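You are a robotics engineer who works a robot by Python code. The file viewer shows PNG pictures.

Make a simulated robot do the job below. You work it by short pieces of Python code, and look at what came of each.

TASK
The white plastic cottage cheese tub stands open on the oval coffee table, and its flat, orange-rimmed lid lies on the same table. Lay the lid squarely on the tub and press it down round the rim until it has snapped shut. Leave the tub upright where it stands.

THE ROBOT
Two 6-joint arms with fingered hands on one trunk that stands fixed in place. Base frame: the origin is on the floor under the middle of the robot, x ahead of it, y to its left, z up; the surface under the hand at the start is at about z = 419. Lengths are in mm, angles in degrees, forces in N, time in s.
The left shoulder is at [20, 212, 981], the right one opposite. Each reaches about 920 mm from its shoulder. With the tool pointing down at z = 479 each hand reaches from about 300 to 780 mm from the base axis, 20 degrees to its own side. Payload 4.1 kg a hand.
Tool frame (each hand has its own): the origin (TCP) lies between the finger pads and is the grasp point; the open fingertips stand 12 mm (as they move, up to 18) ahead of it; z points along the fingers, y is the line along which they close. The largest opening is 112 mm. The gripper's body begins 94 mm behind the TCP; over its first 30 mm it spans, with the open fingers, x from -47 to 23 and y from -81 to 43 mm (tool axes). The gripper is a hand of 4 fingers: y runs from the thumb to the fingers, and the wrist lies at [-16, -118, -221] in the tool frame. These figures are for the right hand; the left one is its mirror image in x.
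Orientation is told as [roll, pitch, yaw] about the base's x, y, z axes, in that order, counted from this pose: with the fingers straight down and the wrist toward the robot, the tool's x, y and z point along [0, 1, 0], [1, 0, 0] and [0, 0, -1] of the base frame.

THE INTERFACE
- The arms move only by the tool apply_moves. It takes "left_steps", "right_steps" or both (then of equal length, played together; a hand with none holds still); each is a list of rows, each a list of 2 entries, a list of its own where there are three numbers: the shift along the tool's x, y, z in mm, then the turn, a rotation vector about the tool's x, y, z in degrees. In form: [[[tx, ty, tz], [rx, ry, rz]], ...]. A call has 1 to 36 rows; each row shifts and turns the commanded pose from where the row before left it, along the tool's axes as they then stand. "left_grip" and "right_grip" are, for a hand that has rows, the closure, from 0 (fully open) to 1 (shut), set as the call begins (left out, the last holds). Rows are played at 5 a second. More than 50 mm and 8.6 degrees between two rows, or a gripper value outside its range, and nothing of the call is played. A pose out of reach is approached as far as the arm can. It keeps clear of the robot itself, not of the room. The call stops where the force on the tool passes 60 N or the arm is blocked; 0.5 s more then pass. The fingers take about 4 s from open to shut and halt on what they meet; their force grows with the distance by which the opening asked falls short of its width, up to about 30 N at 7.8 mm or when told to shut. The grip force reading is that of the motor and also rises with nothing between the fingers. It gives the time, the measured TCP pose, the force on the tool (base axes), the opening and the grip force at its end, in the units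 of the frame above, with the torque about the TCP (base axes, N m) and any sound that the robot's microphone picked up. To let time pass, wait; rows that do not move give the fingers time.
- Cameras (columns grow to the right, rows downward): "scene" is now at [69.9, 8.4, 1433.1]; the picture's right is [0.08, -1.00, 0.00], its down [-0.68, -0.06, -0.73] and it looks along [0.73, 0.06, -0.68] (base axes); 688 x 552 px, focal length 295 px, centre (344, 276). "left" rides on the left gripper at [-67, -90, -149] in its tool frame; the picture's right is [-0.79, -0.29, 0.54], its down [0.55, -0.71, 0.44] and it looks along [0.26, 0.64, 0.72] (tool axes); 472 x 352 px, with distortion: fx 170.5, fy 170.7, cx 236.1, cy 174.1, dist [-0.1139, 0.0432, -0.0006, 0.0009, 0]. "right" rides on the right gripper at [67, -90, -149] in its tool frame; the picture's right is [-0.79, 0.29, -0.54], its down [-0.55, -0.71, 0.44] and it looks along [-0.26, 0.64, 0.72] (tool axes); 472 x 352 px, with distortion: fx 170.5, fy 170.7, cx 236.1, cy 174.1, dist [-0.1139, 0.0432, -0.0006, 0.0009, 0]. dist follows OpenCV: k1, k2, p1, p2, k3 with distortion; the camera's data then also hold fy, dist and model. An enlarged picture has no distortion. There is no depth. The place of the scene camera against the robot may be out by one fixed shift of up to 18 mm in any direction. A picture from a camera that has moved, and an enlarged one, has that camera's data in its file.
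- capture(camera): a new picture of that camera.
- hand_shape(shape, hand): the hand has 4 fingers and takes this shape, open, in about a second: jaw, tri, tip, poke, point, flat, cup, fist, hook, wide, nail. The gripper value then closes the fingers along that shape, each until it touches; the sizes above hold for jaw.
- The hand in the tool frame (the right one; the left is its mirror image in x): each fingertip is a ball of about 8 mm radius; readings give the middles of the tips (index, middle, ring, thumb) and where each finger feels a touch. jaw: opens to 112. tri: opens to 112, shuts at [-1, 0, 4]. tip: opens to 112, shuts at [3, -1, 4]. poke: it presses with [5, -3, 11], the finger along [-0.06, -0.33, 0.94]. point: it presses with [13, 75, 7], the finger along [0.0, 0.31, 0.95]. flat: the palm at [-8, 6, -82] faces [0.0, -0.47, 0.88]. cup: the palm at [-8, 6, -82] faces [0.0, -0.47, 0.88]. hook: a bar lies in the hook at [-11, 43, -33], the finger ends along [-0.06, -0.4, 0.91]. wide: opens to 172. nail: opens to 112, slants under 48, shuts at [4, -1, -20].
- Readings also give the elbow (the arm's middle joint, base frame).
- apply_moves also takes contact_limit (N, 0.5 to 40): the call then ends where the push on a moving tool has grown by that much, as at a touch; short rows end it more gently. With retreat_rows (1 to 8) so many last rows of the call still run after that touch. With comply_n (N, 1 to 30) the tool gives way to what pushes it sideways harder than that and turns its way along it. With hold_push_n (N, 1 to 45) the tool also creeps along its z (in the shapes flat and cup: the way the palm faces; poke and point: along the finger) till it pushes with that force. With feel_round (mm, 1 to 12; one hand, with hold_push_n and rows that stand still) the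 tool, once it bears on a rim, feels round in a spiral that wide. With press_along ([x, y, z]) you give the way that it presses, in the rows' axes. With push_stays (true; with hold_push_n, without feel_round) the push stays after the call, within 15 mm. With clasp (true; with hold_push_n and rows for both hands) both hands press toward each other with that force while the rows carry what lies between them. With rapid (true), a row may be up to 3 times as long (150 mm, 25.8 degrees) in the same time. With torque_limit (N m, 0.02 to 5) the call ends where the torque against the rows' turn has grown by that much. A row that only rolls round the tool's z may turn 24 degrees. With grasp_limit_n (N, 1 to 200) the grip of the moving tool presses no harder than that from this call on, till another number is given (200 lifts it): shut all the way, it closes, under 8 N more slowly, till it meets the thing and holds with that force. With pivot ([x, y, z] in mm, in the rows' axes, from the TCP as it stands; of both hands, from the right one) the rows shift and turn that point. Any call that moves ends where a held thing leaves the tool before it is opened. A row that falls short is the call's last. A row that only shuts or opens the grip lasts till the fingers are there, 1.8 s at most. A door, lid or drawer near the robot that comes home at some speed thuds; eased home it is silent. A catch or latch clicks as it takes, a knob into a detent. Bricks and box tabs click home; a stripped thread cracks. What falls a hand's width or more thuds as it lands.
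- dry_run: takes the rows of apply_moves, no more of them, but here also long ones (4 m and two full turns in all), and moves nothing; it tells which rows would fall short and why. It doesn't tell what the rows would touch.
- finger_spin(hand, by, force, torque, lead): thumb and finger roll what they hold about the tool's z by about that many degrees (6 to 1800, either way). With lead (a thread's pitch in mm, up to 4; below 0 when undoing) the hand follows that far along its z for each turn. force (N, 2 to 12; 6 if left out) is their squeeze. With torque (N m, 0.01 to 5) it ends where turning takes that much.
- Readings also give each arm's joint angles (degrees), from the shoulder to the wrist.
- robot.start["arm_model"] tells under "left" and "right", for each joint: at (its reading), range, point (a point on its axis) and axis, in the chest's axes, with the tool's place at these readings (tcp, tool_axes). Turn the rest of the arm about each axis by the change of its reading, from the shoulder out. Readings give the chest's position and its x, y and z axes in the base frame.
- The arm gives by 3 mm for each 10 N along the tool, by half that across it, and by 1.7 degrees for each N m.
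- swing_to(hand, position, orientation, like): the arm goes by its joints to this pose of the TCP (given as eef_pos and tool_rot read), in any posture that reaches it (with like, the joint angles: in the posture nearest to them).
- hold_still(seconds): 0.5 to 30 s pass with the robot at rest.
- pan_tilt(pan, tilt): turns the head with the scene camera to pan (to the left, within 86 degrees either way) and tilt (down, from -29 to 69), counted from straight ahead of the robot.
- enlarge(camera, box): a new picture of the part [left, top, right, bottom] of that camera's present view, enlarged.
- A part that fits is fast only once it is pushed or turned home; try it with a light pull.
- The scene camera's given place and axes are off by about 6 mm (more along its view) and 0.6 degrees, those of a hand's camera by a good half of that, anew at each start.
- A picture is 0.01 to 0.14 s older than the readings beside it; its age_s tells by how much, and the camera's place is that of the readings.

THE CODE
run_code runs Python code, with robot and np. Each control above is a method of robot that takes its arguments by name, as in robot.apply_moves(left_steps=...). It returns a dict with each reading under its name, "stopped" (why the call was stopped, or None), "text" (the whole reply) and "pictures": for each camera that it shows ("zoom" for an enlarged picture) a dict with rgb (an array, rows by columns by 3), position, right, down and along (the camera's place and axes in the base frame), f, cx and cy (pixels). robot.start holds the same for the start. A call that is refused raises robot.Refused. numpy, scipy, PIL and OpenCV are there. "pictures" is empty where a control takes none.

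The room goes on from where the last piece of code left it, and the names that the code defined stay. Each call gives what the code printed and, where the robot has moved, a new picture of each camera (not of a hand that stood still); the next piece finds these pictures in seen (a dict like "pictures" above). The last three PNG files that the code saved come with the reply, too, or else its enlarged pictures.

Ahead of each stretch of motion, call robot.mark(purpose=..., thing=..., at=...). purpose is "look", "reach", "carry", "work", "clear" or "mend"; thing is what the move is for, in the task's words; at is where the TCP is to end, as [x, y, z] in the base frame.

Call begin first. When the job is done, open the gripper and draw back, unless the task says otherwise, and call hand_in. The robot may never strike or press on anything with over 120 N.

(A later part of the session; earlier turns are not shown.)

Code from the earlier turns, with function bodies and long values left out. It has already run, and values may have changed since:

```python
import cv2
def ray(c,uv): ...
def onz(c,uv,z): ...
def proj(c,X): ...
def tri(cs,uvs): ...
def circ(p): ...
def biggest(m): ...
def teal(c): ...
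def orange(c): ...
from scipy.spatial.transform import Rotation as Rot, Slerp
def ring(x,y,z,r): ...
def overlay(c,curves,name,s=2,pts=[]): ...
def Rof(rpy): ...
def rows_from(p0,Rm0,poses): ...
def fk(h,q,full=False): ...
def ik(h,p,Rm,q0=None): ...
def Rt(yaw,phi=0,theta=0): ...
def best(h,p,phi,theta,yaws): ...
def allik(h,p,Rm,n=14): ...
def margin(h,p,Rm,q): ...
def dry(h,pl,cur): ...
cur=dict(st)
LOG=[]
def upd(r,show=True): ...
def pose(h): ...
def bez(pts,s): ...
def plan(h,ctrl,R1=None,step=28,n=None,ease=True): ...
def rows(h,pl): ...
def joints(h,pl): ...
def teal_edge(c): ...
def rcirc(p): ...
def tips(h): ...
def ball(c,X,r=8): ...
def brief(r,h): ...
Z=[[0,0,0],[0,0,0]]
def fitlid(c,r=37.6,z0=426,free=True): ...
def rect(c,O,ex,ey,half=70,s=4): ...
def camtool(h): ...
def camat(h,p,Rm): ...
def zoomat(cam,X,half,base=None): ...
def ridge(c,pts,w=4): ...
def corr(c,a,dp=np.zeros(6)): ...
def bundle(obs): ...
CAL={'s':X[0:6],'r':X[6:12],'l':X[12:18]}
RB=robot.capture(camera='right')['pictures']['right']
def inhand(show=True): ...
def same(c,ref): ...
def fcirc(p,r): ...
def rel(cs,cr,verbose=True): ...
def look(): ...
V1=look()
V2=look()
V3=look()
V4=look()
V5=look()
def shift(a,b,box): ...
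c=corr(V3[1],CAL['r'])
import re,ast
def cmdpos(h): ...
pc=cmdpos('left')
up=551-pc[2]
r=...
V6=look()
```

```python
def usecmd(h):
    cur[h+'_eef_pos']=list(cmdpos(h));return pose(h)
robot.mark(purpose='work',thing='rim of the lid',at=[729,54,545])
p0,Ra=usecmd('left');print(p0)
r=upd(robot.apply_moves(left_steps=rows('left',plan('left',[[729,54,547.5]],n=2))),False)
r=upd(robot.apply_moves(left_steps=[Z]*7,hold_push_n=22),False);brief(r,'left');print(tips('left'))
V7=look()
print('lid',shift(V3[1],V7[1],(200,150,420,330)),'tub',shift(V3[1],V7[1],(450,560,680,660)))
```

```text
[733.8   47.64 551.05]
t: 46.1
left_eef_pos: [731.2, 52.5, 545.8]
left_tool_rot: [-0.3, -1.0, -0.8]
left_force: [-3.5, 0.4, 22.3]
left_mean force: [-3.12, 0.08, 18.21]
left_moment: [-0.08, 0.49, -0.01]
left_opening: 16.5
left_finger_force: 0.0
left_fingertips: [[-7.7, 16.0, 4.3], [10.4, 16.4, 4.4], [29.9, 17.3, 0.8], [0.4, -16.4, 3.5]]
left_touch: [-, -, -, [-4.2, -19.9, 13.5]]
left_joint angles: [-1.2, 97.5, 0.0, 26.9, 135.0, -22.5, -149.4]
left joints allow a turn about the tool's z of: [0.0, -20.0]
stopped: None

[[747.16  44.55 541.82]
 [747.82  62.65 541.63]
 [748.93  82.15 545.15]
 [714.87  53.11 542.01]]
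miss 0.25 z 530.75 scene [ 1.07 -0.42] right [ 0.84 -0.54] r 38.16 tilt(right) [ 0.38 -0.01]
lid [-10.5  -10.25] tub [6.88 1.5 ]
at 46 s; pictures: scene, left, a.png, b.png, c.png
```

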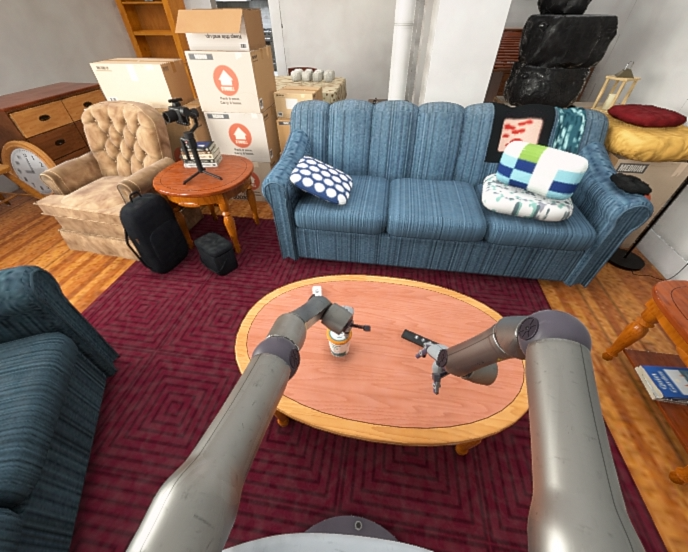

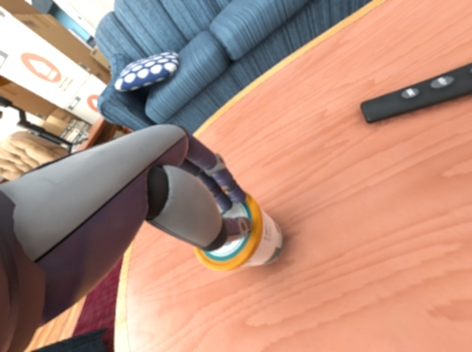

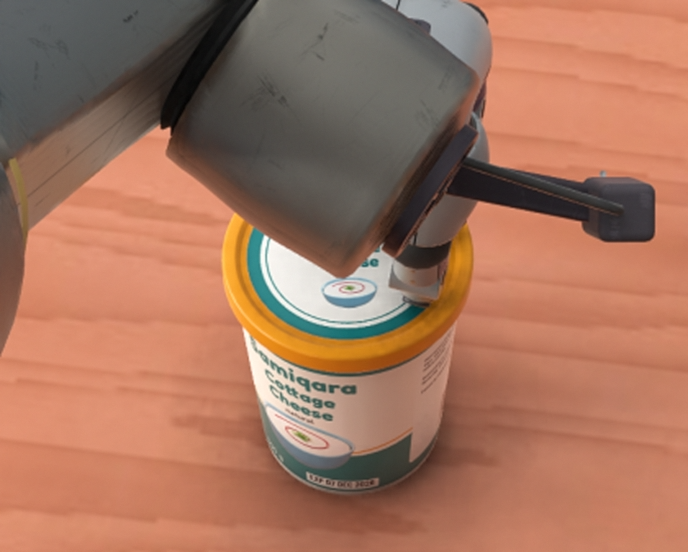

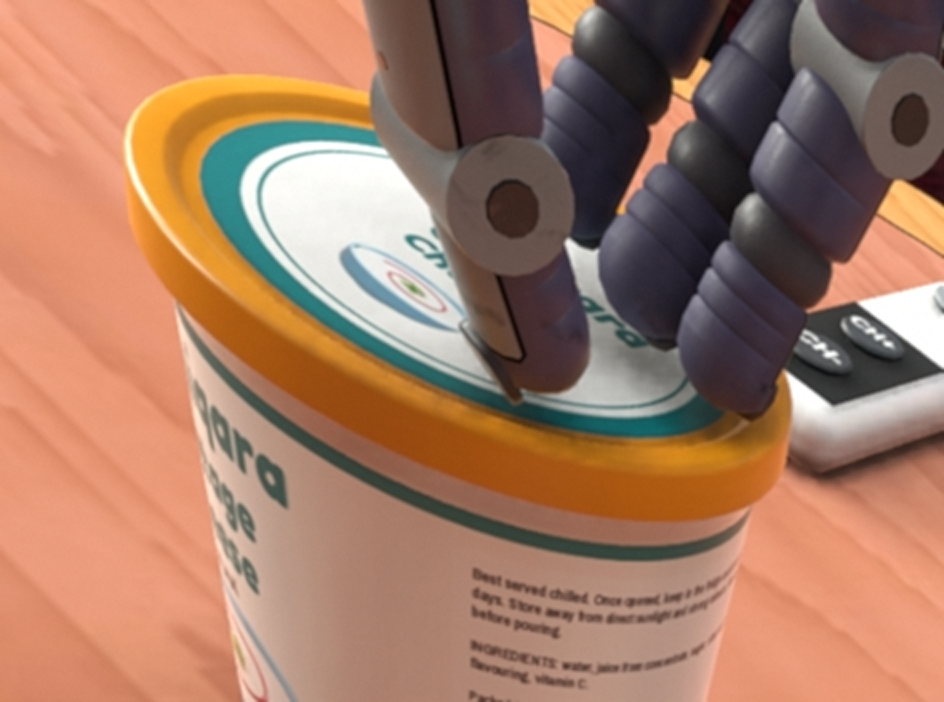

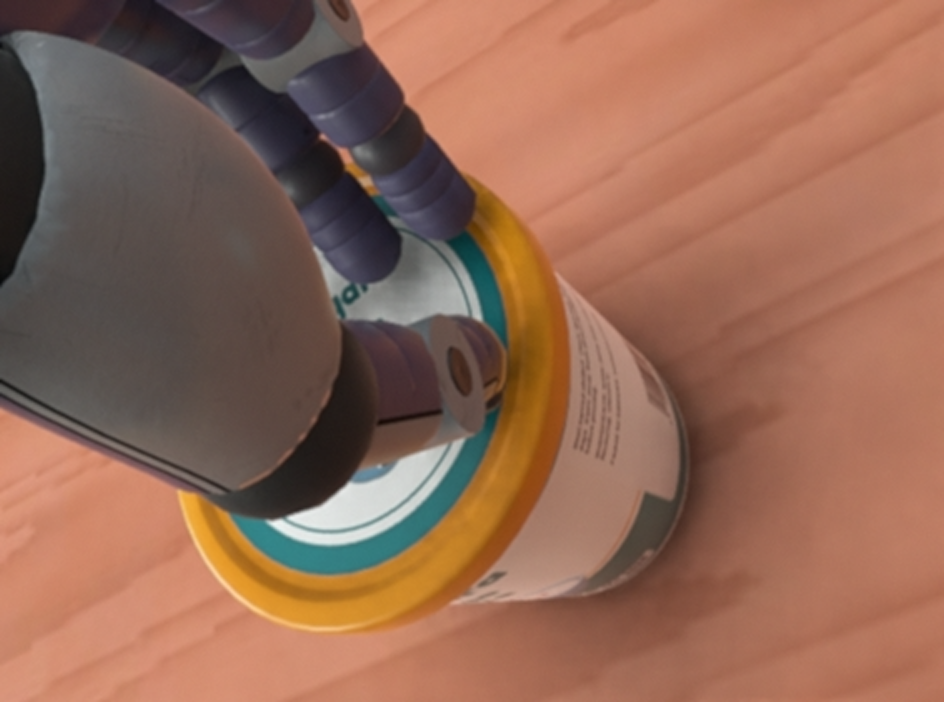

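```python
robot.mark(purpose='work',thing='rim of the lid',at=[734,123,545])
p0,Ra=usecmd('left');print(p0)
R1=Rt(2,0,-.2);sl=Slerp([0,1],Rot.from_matrix([Ra,R1]))
W=[([p0[0],p0[1],p0[2]+7],0),([p0[0],p0[1],548],0),([p0[0],p0[1]+2,556],0),([730,70,560],.25),([732,92,561],.55),([733.5,113,559],.85),([734,122,554],1),([734,123,548],1)]
r=upd(robot.apply_moves(left_steps=rows('left',[(np.array(p,float),sl(s).as_matrix()) for p,s in W])),False);print(cmdpos('left'),cur['left_force'],'heard' in r['text'])
r=upd(robot.apply_moves(left_steps=[Z]*7,hold_push_n=22),False);brief(r,'left');print(tips('left'))
V8=look()
print('lid',shift(V3[1],V8[1],(380,230,640,350)),'tub',shift(V3[1],V8[1],(450,560,680,660)))
```

```text
[729.    54.38 534.9 ]
[734.12 122.65 548.04] [-0.3, -0.2, -0.1] False
t: 50.0
left_eef_pos: [736.6, 122.3, 544.2]
left_tool_rot: [0.4, -0.4, 1.8]
left_force: [-6.4, 1.8, 20.7]
left_mean force: [-4.19, 0.58, 17.67]
left_moment: [-0.04, 0.29, 0.0]
left_opening: 17.5
left_finger_force: 9.4
left_fingertips: [[-7.0, 7.3, 2.5], [11.3, 13.2, 2.9], [29.9, 17.3, 0.8], [1.2, -11.0, 0.7]]
left_touch: [-, [6.9, 12.9, 11.8], -, [-2.3, -13.0, 10.9]]
left_joint angles: [4.4, 94.1, 0.0, 30.7, 135.1, -20.6, -151.7]
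left joints allow a turn about the tool's z of: [0.0, -20.0]
stopped: None

[[744.13 115.55 541.7 ]
 [749.46 134.03 541.47]
 [752.96 152.73 543.73]
 [725.57 123.16 543.43]]
miss 0.28 z 531.25 scene [3.13 0.84] right [3.02 1.09] r 37.82 tilt(right) [0.89 0.87]
lid [ 6.62 -1.75] tub [ 5.75 -4.  ]
at 50 s; pictures: scene, left, a.png, b.png, c.png
```

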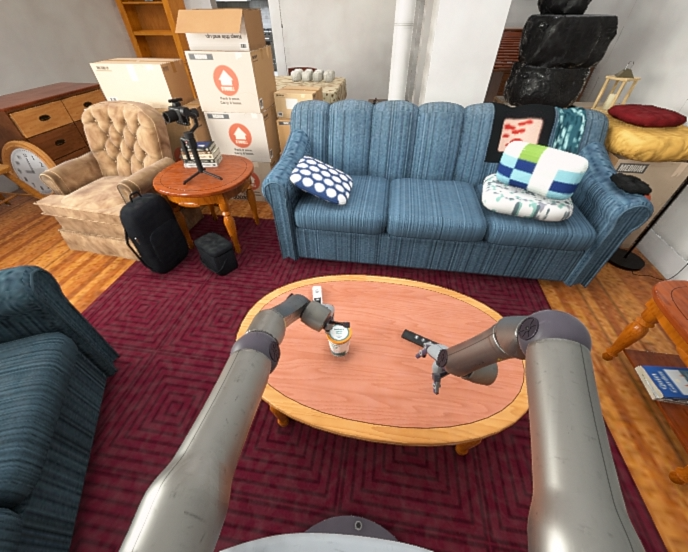

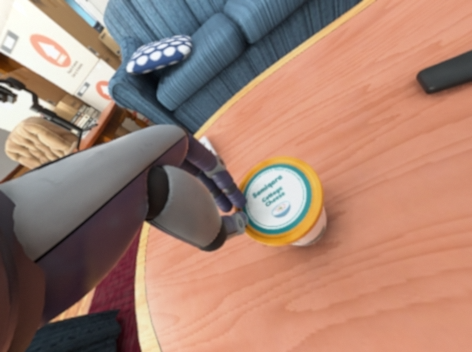

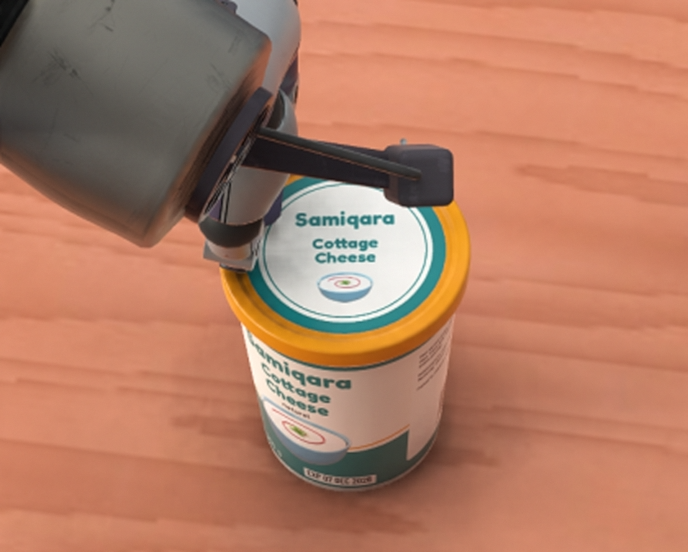

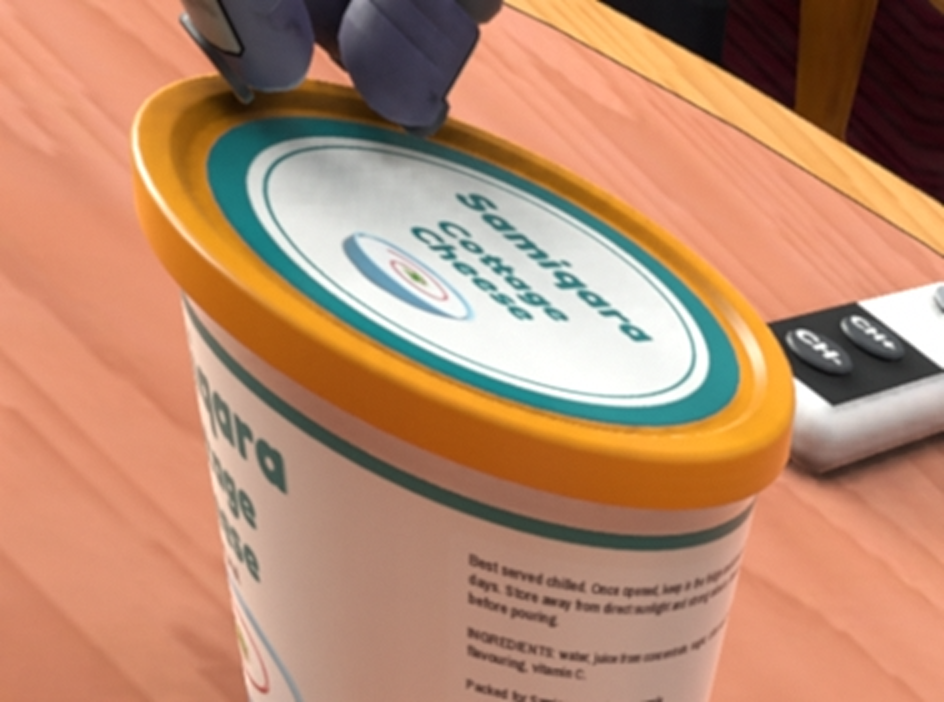

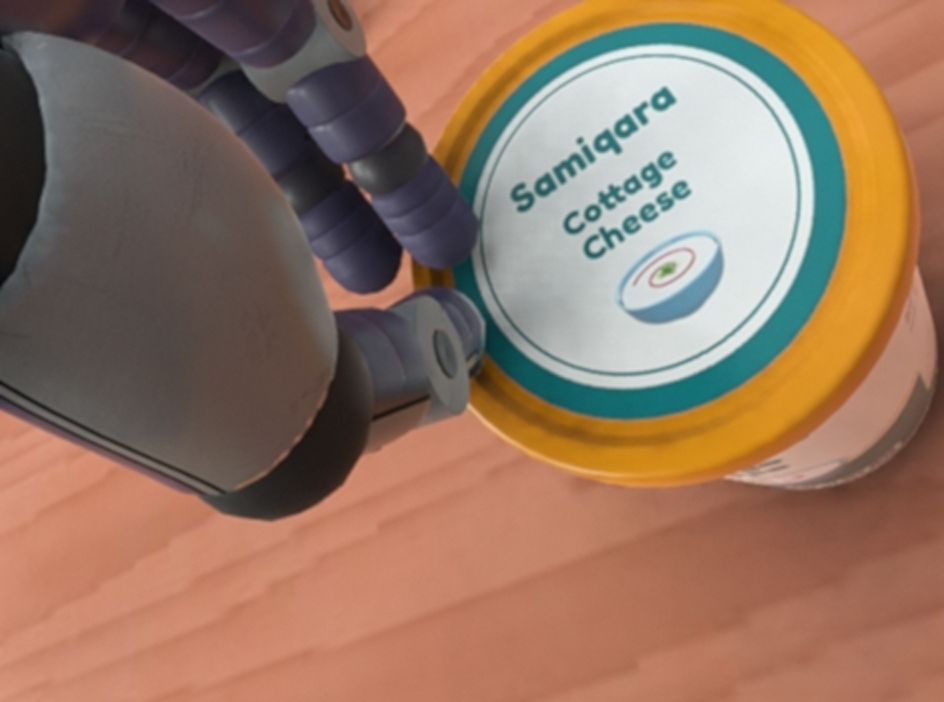

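```python
robot.mark(purpose='reach',thing='lid',at=[733,78,534])
p0,Ra=usecmd('left');print(p0)
r=upd(robot.apply_moves(left_steps=rows('left',[(np.array([p0[0],p0[1],z]),Ra) for z in (p0[2]+5,p0[2]+10,548,553)])),False);print(cur['left_force'],pose('left')[0],'heard' in r['text'])
usecmd('left')
r=upd(robot.apply_moves(left_steps=rows('left',plan('left',[[733,95,556],[733,78,551]],Rt(0,-3,-1.2),n=13)),left_grip=0),False);brief(r,'left')
V9=look()
print('lid',shift(V3[1],V9[1],(380,230,640,350)),'tub',shift(V3[1],V9[1],(450,560,680,660)));print(cmdpos('left'))
```

```text
[733.82 122.43 533.37]
[0.6, -0.8, 4.5] [735.9 122.  547.7] False
t: 54.2
left_eef_pos: [733.3, 78.7, 551.1]
left_tool_rot: [-2.9, -1.1, 0.4]
left_force: [0.2, -0.8, 0.6]
left_moment: [-0.01, -0.02, 0.02]
left_opening: 112.1
left_finger_force: 0.0
left_fingertips: [[-12.1, 62.9, 3.4], [11.6, 64.2, 5.1], [34.5, 63.9, 0.6], [0.4, -65.2, 2.6]]
left_joint angles: [1.7, 93.9, 0.0, 32.9, 136.6, -18.2, -150.0]
left joints allow a turn about the tool's z of: [0.0, -30.0]
stopped: None

miss 0.18 z 531.00 scene [2.   0.27] right [1.84 0.34] r 37.88 tilt(right) [0.39 0.24]
lid [ 4.75 -1.25] tub [ 5.88 -1.88]
[733.05  77.34 551.  ]
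at 54 s; pictures: scene, left, a.png, b.png, c.png
```

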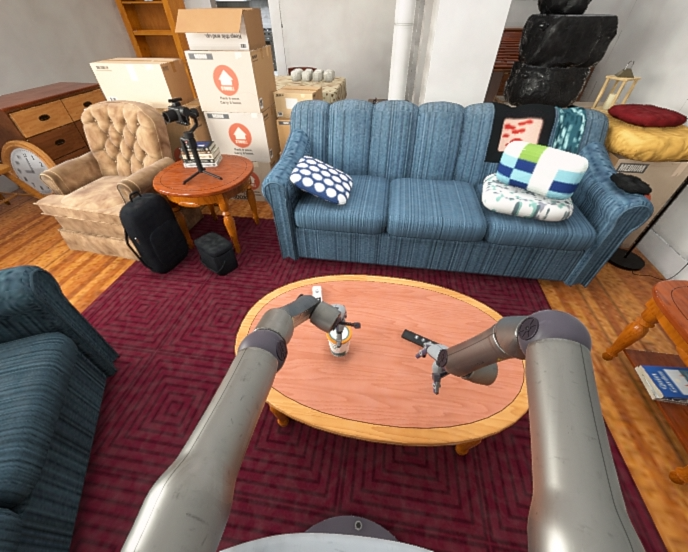

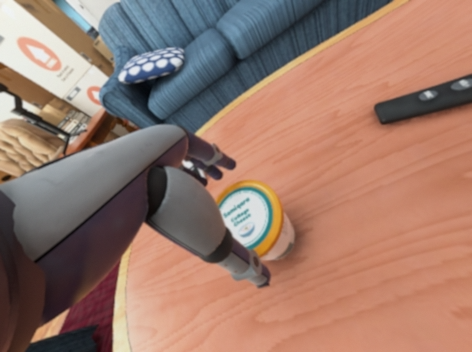

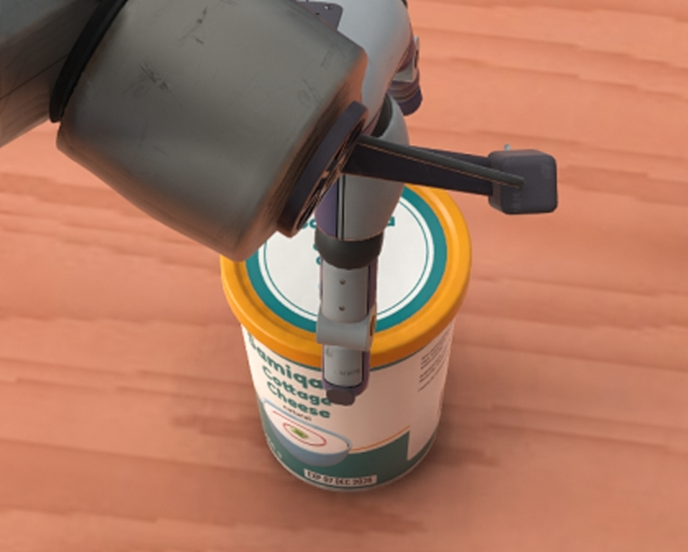

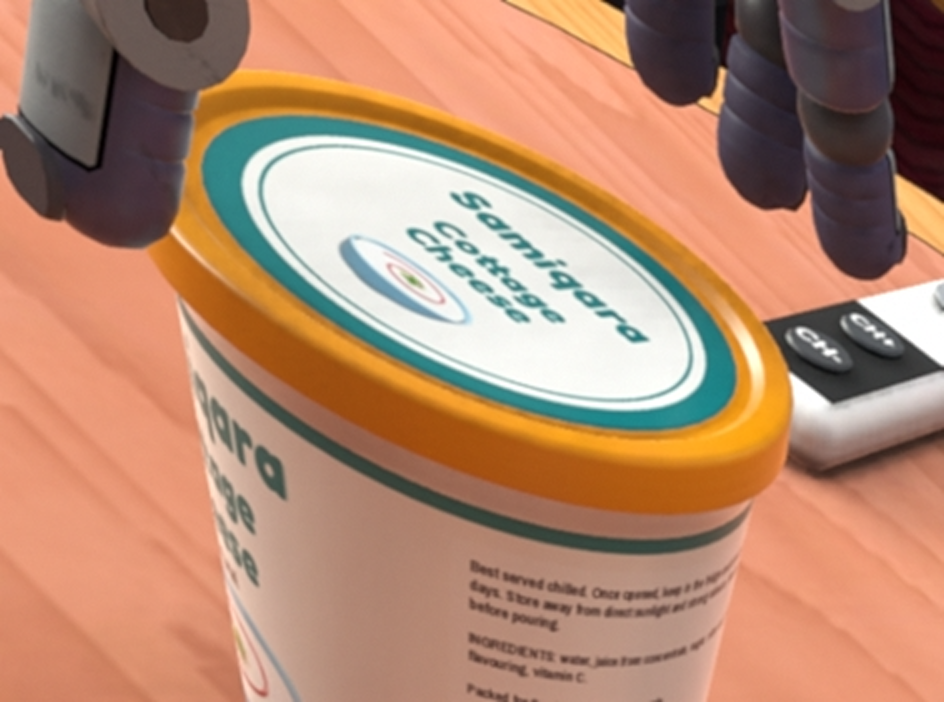

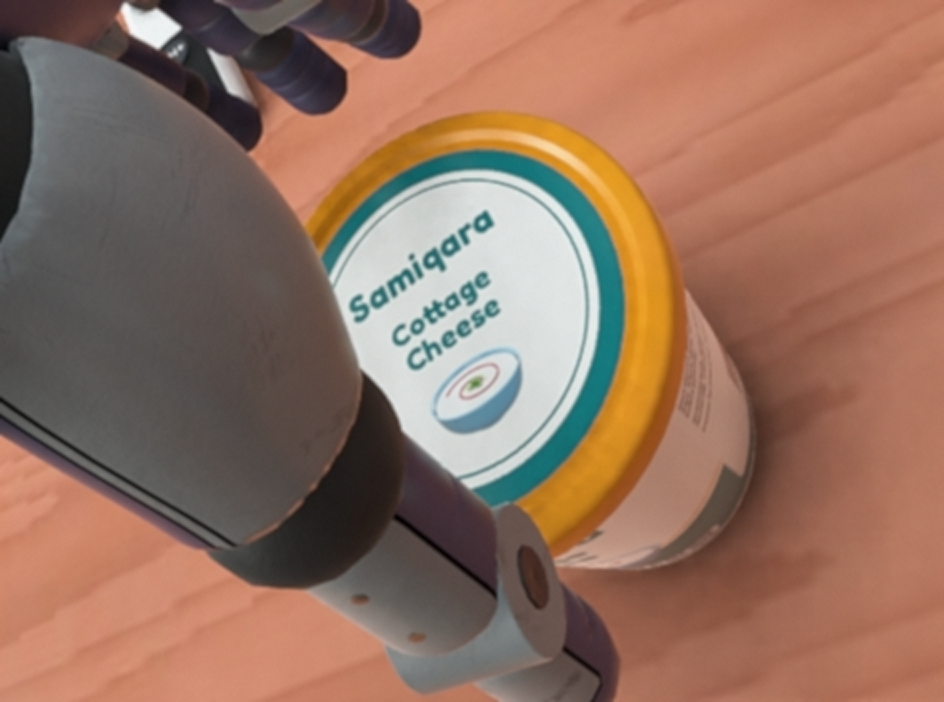

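```python
p0,Ra=usecmd('left')
r=upd(robot.apply_moves(left_steps=rows('left',plan('left',[[734.2,77.6,532.7]],n=3))),False)
robot.mark(purpose='work',thing='lid',at=[734,78,536])
r=upd(robot.apply_moves(left_steps=[Z]*7,left_grip=0.5,grasp_limit_n=6),False);brief(r,'left')
VA=look()
print('lid',shift(V9[1],VA[1],(380,230,640,350)),'tub',shift(V9[1],VA[1],(450,560,680,660)))
p0,Ra=pose('left')
r=upd(robot.apply_moves(left_steps=rows('left',[(p0+[0,0,d],Ra) for d in (1,2,3)])+[Z]*4),False);brief(r,'left')
VB=look()
print('lid',shift(V9[1],VB[1],(380,230,640,350)),'tub',shift(V9[1],VB[1],(450,560,680,660)))
```

```text
t: 57.3
left_eef_pos: [733.2, 77.8, 531.5]
left_tool_rot: [-2.9, -1.1, 0.4]
left_force: [-0.9, -1.3, 2.4]
left_mean force: [-0.53, -0.51, 1.09]
left_moment: [0.03, 0.03, 0.02]
left_opening: 95.1
left_finger_force: 5.7
left_fingertips: [[-10.5, 53.4, 5.2], [11.1, 56.1, 4.4], [33.5, 50.9, 2.0], [-0.1, -54.3, 3.6]]
left_touch: [[-8.9, 47.9, 2.3], [11.3, 49.9, 4.2], -, [1.0, -48.0, 1.8]]
left_joint angles: [2.6, 97.7, 0.0, 27.9, 139.9, -18.7, -154.0]
left joints allow a turn about the tool's z of: [0.0, -20.0]
stopped: None

miss 0.17 z 531.00 scene [2.   0.37] right [1.99 0.21] r 37.75 tilt(right) [0.35 0.21]
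lid [0. 0.] tub [0.12 0.  ]
t: 58.8
left_eef_pos: [733.2, 77.6, 533.4]
left_tool_rot: [-2.9, -1.1, 0.4]
left_force: [0.0, 0.8, -4.0]
left_mean force: [-0.14, -0.49, -3.5]
left_moment: [-0.01, 0.05, -0.03]
left_opening: 95.2
left_finger_force: 5.9
left_fingertips: [[-10.5, 53.4, 5.2], [11.1, 56.1, 4.4], [33.5, 50.9, 2.0], [-0.1, -54.3, 3.6]]
left_touch: [[-8.3, 47.9, 3.1], [11.0, 50.1, 4.2], -, [1.2, -48.1, 3.3]]
left_joint angles: [2.5, 97.3, 0.0, 28.6, 139.4, -18.6, -153.4]
left joints allow a turn about the tool's z of: [0.0, -20.0]
stopped: None

miss 0.15 z 531.00 scene [2.   0.63] right [2.13 0.71] r 37.77 tilt(right) [0.35 0.3 ]
lid [-0.88 -1.  ] tub [-1.12 -1.  ]
at 59 s; pictures: scene, left, a.png, b.png, c.png
```

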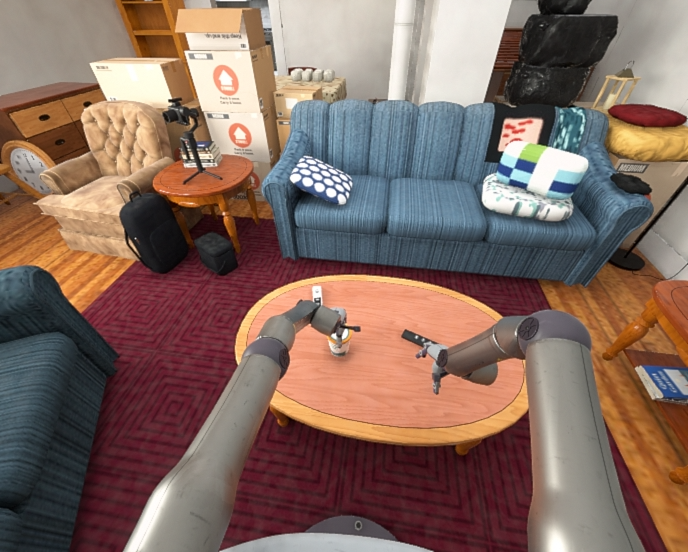

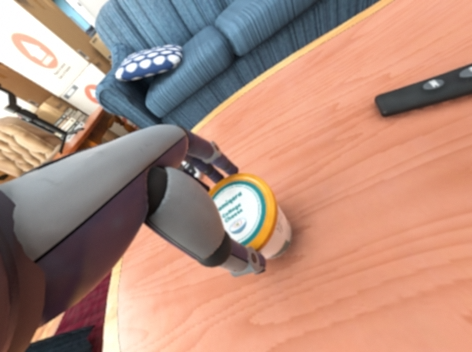

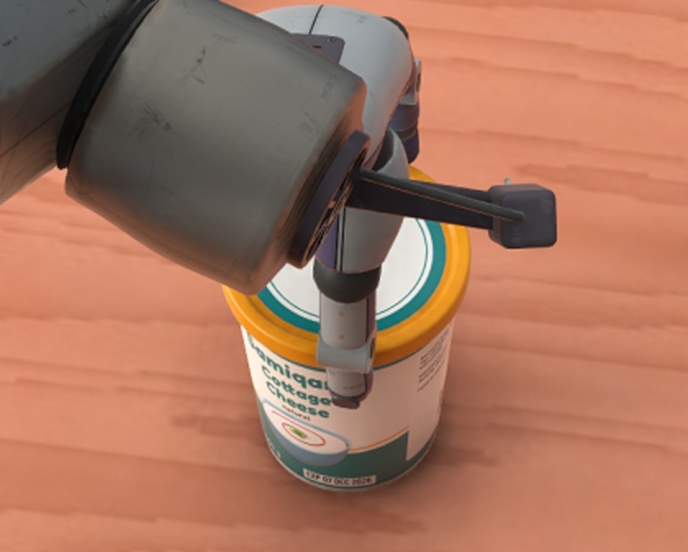

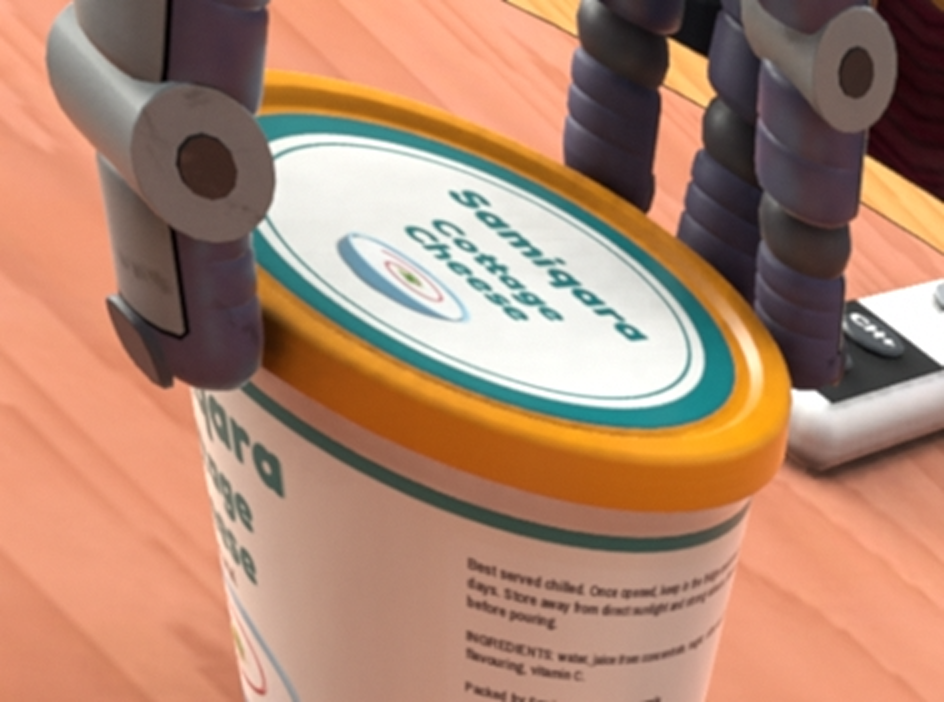

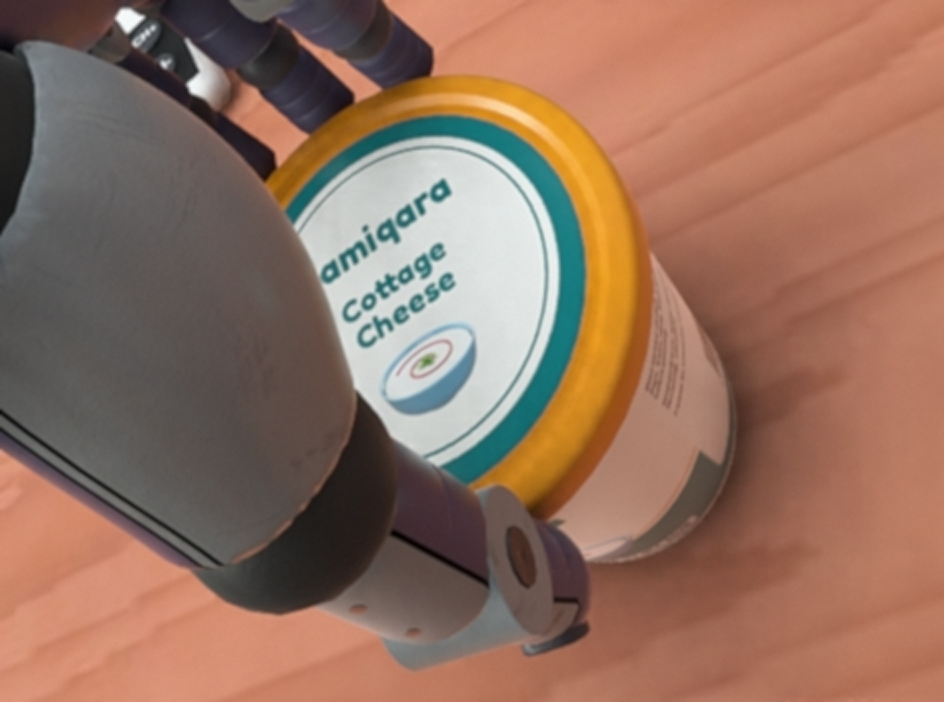

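```python
robot.mark(purpose='clear',thing='lid',at=[600,190,640])
p0,Ra=pose('left')
r=upd(robot.apply_moves(left_steps=rows('left',[(p0+[0,0,-2],Ra)])),False);print(cur['left_force'])
p0,Ra=usecmd('left')
pl=plan('left',[p0+[0,0,60],p0+[-10,10,95],[600,190,640]],Rt(5),n=9)
d=robot.dry_run(left_steps=rows('left',pl))['text'];print(d,[np.round(p) for p,_ in pl[:4]])
if 'every row' in d:
    r=upd(robot.apply_moves(left_steps=[Z]*3+rows('left',pl),left_grip=0),False);brief(r,'left')
    cs=zoomat('scene',[722,80,515],28);cr=zoomat('right',[731,84,520],30,RB);rel(cs,cr)
    print('lid',shift(V9[1],cr,(380,230,640,350)),'tub',shift(V9[1],cr,(450,560,680,660)))
    overlay(cs,[],'a.png',1);overlay(zoomat('right',[732,84,488],46,RB),[],'b.png');overlay(zoomat('left',[732,84,490],62),[],'c.png')
print([(i,[l for l in r['text'].split('\n') if 'heard' in l]) for i,r in enumerate(LOG) if 'heard' in r['text']])
```

```text
[-0.6, -0.4, -1.3]
every row is in reach
left fingertips at the last pose, as now bent (base frame): [[655.0, 185.0, 634.0], [655.0, 207.0, 635.0], [648.0, 228.0, 638.0], [546.0, 187.0, 634.0]] [array([734.,  78., 542.]), array([733.,  79., 564.]), array([724.,  86., 592.]), array([702., 105., 615.])]
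t: 63.3
left_eef_pos: [602.8, 191.0, 639.3]
left_tool_rot: [-0.3, -0.2, 4.8]
left_force: [-1.6, -0.3, 0.4]
left_moment: [0.01, 0.01, 0.0]
left_opening: 111.9
left_finger_force: 0.0
left_fingertips: [[-12.0, 61.2, 4.3], [10.4, 63.7, 4.7], [34.1, 63.7, 0.8], [0.1, -64.4, 2.2]]
left_joint angles: [-0.5, 62.4, 0.0, 90.2, 58.6, -22.2, -64.8]
left joints allow a turn about the tool's z of: [20.0, -120.0]
stopped: None

miss 0.32 z 531.00 scene [2.15 0.5 ] right [1.83 0.43] r 37.91 tilt(right) [0.36 0.24]
lid [0. 0.] tub [-0.5  -0.12]
[(16, ['heard: snap'])]
at 63 s; pictures: scene, left, a.png, b.png, c.png
```

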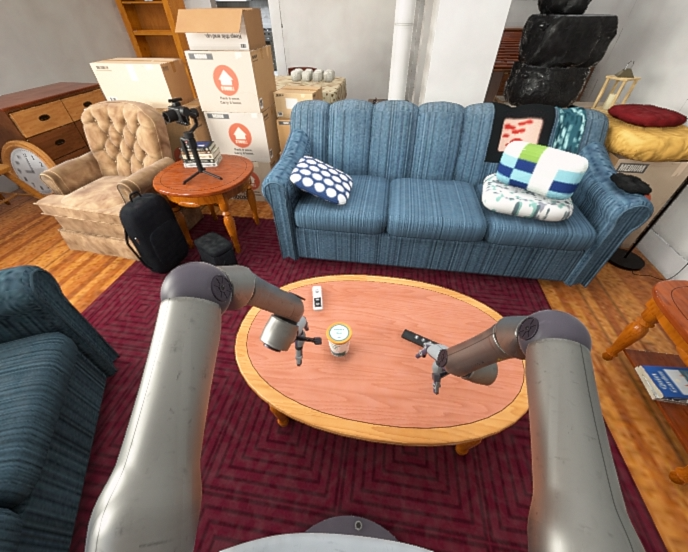

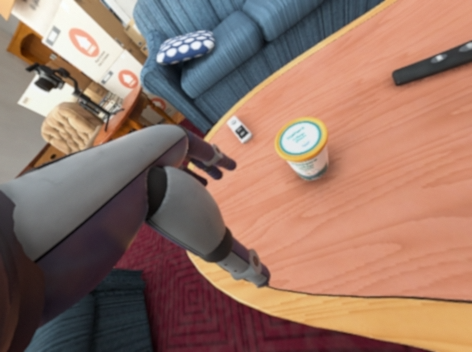

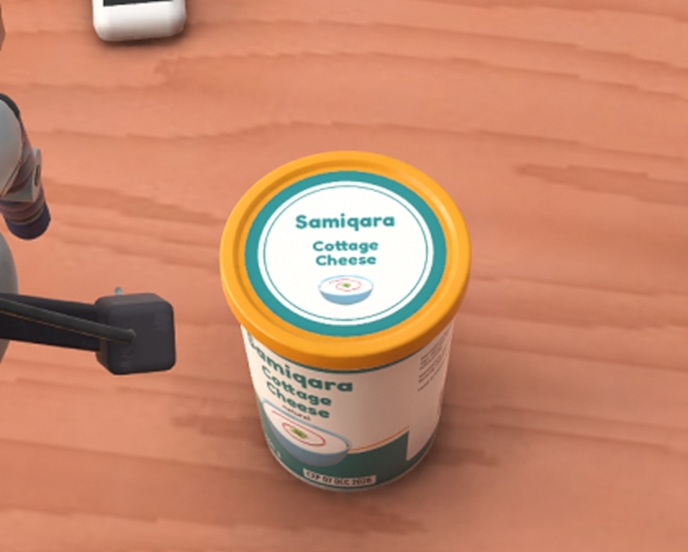

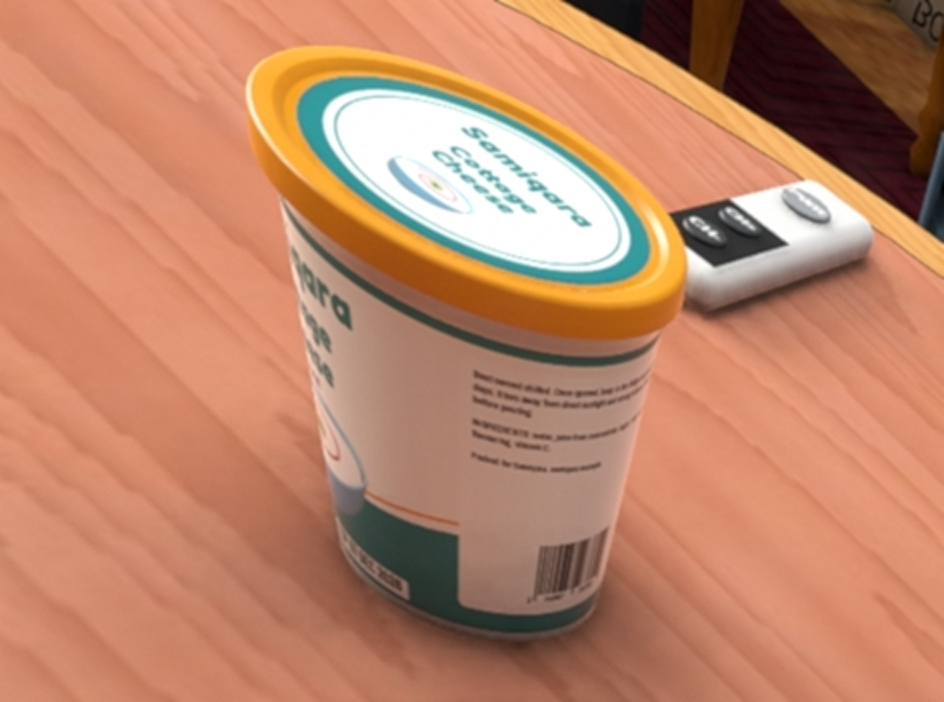

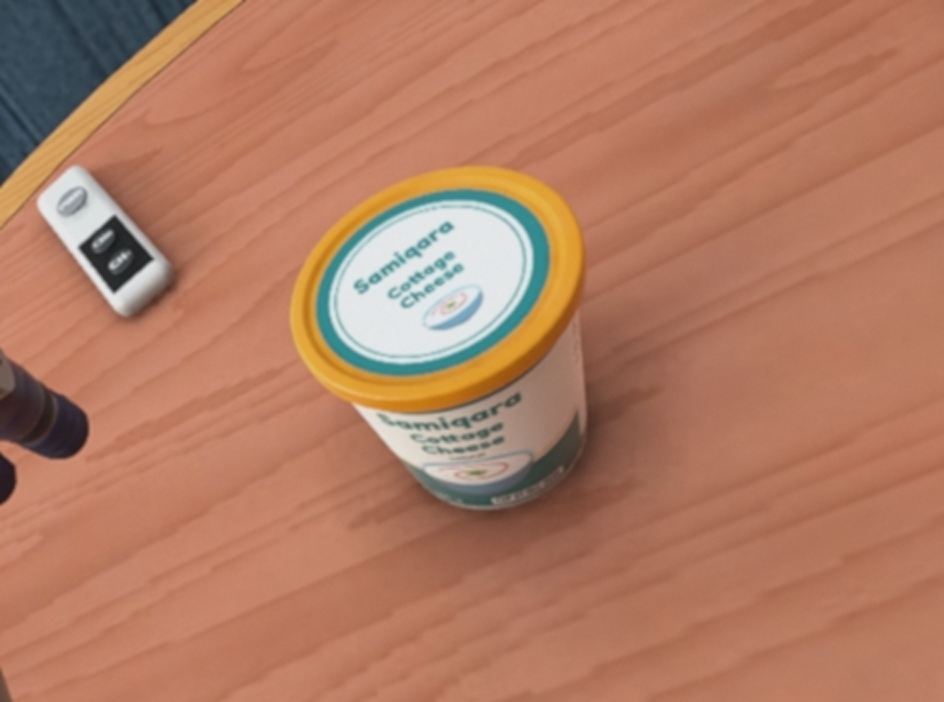

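Request:
hand_in()

```text
Handed in.
```

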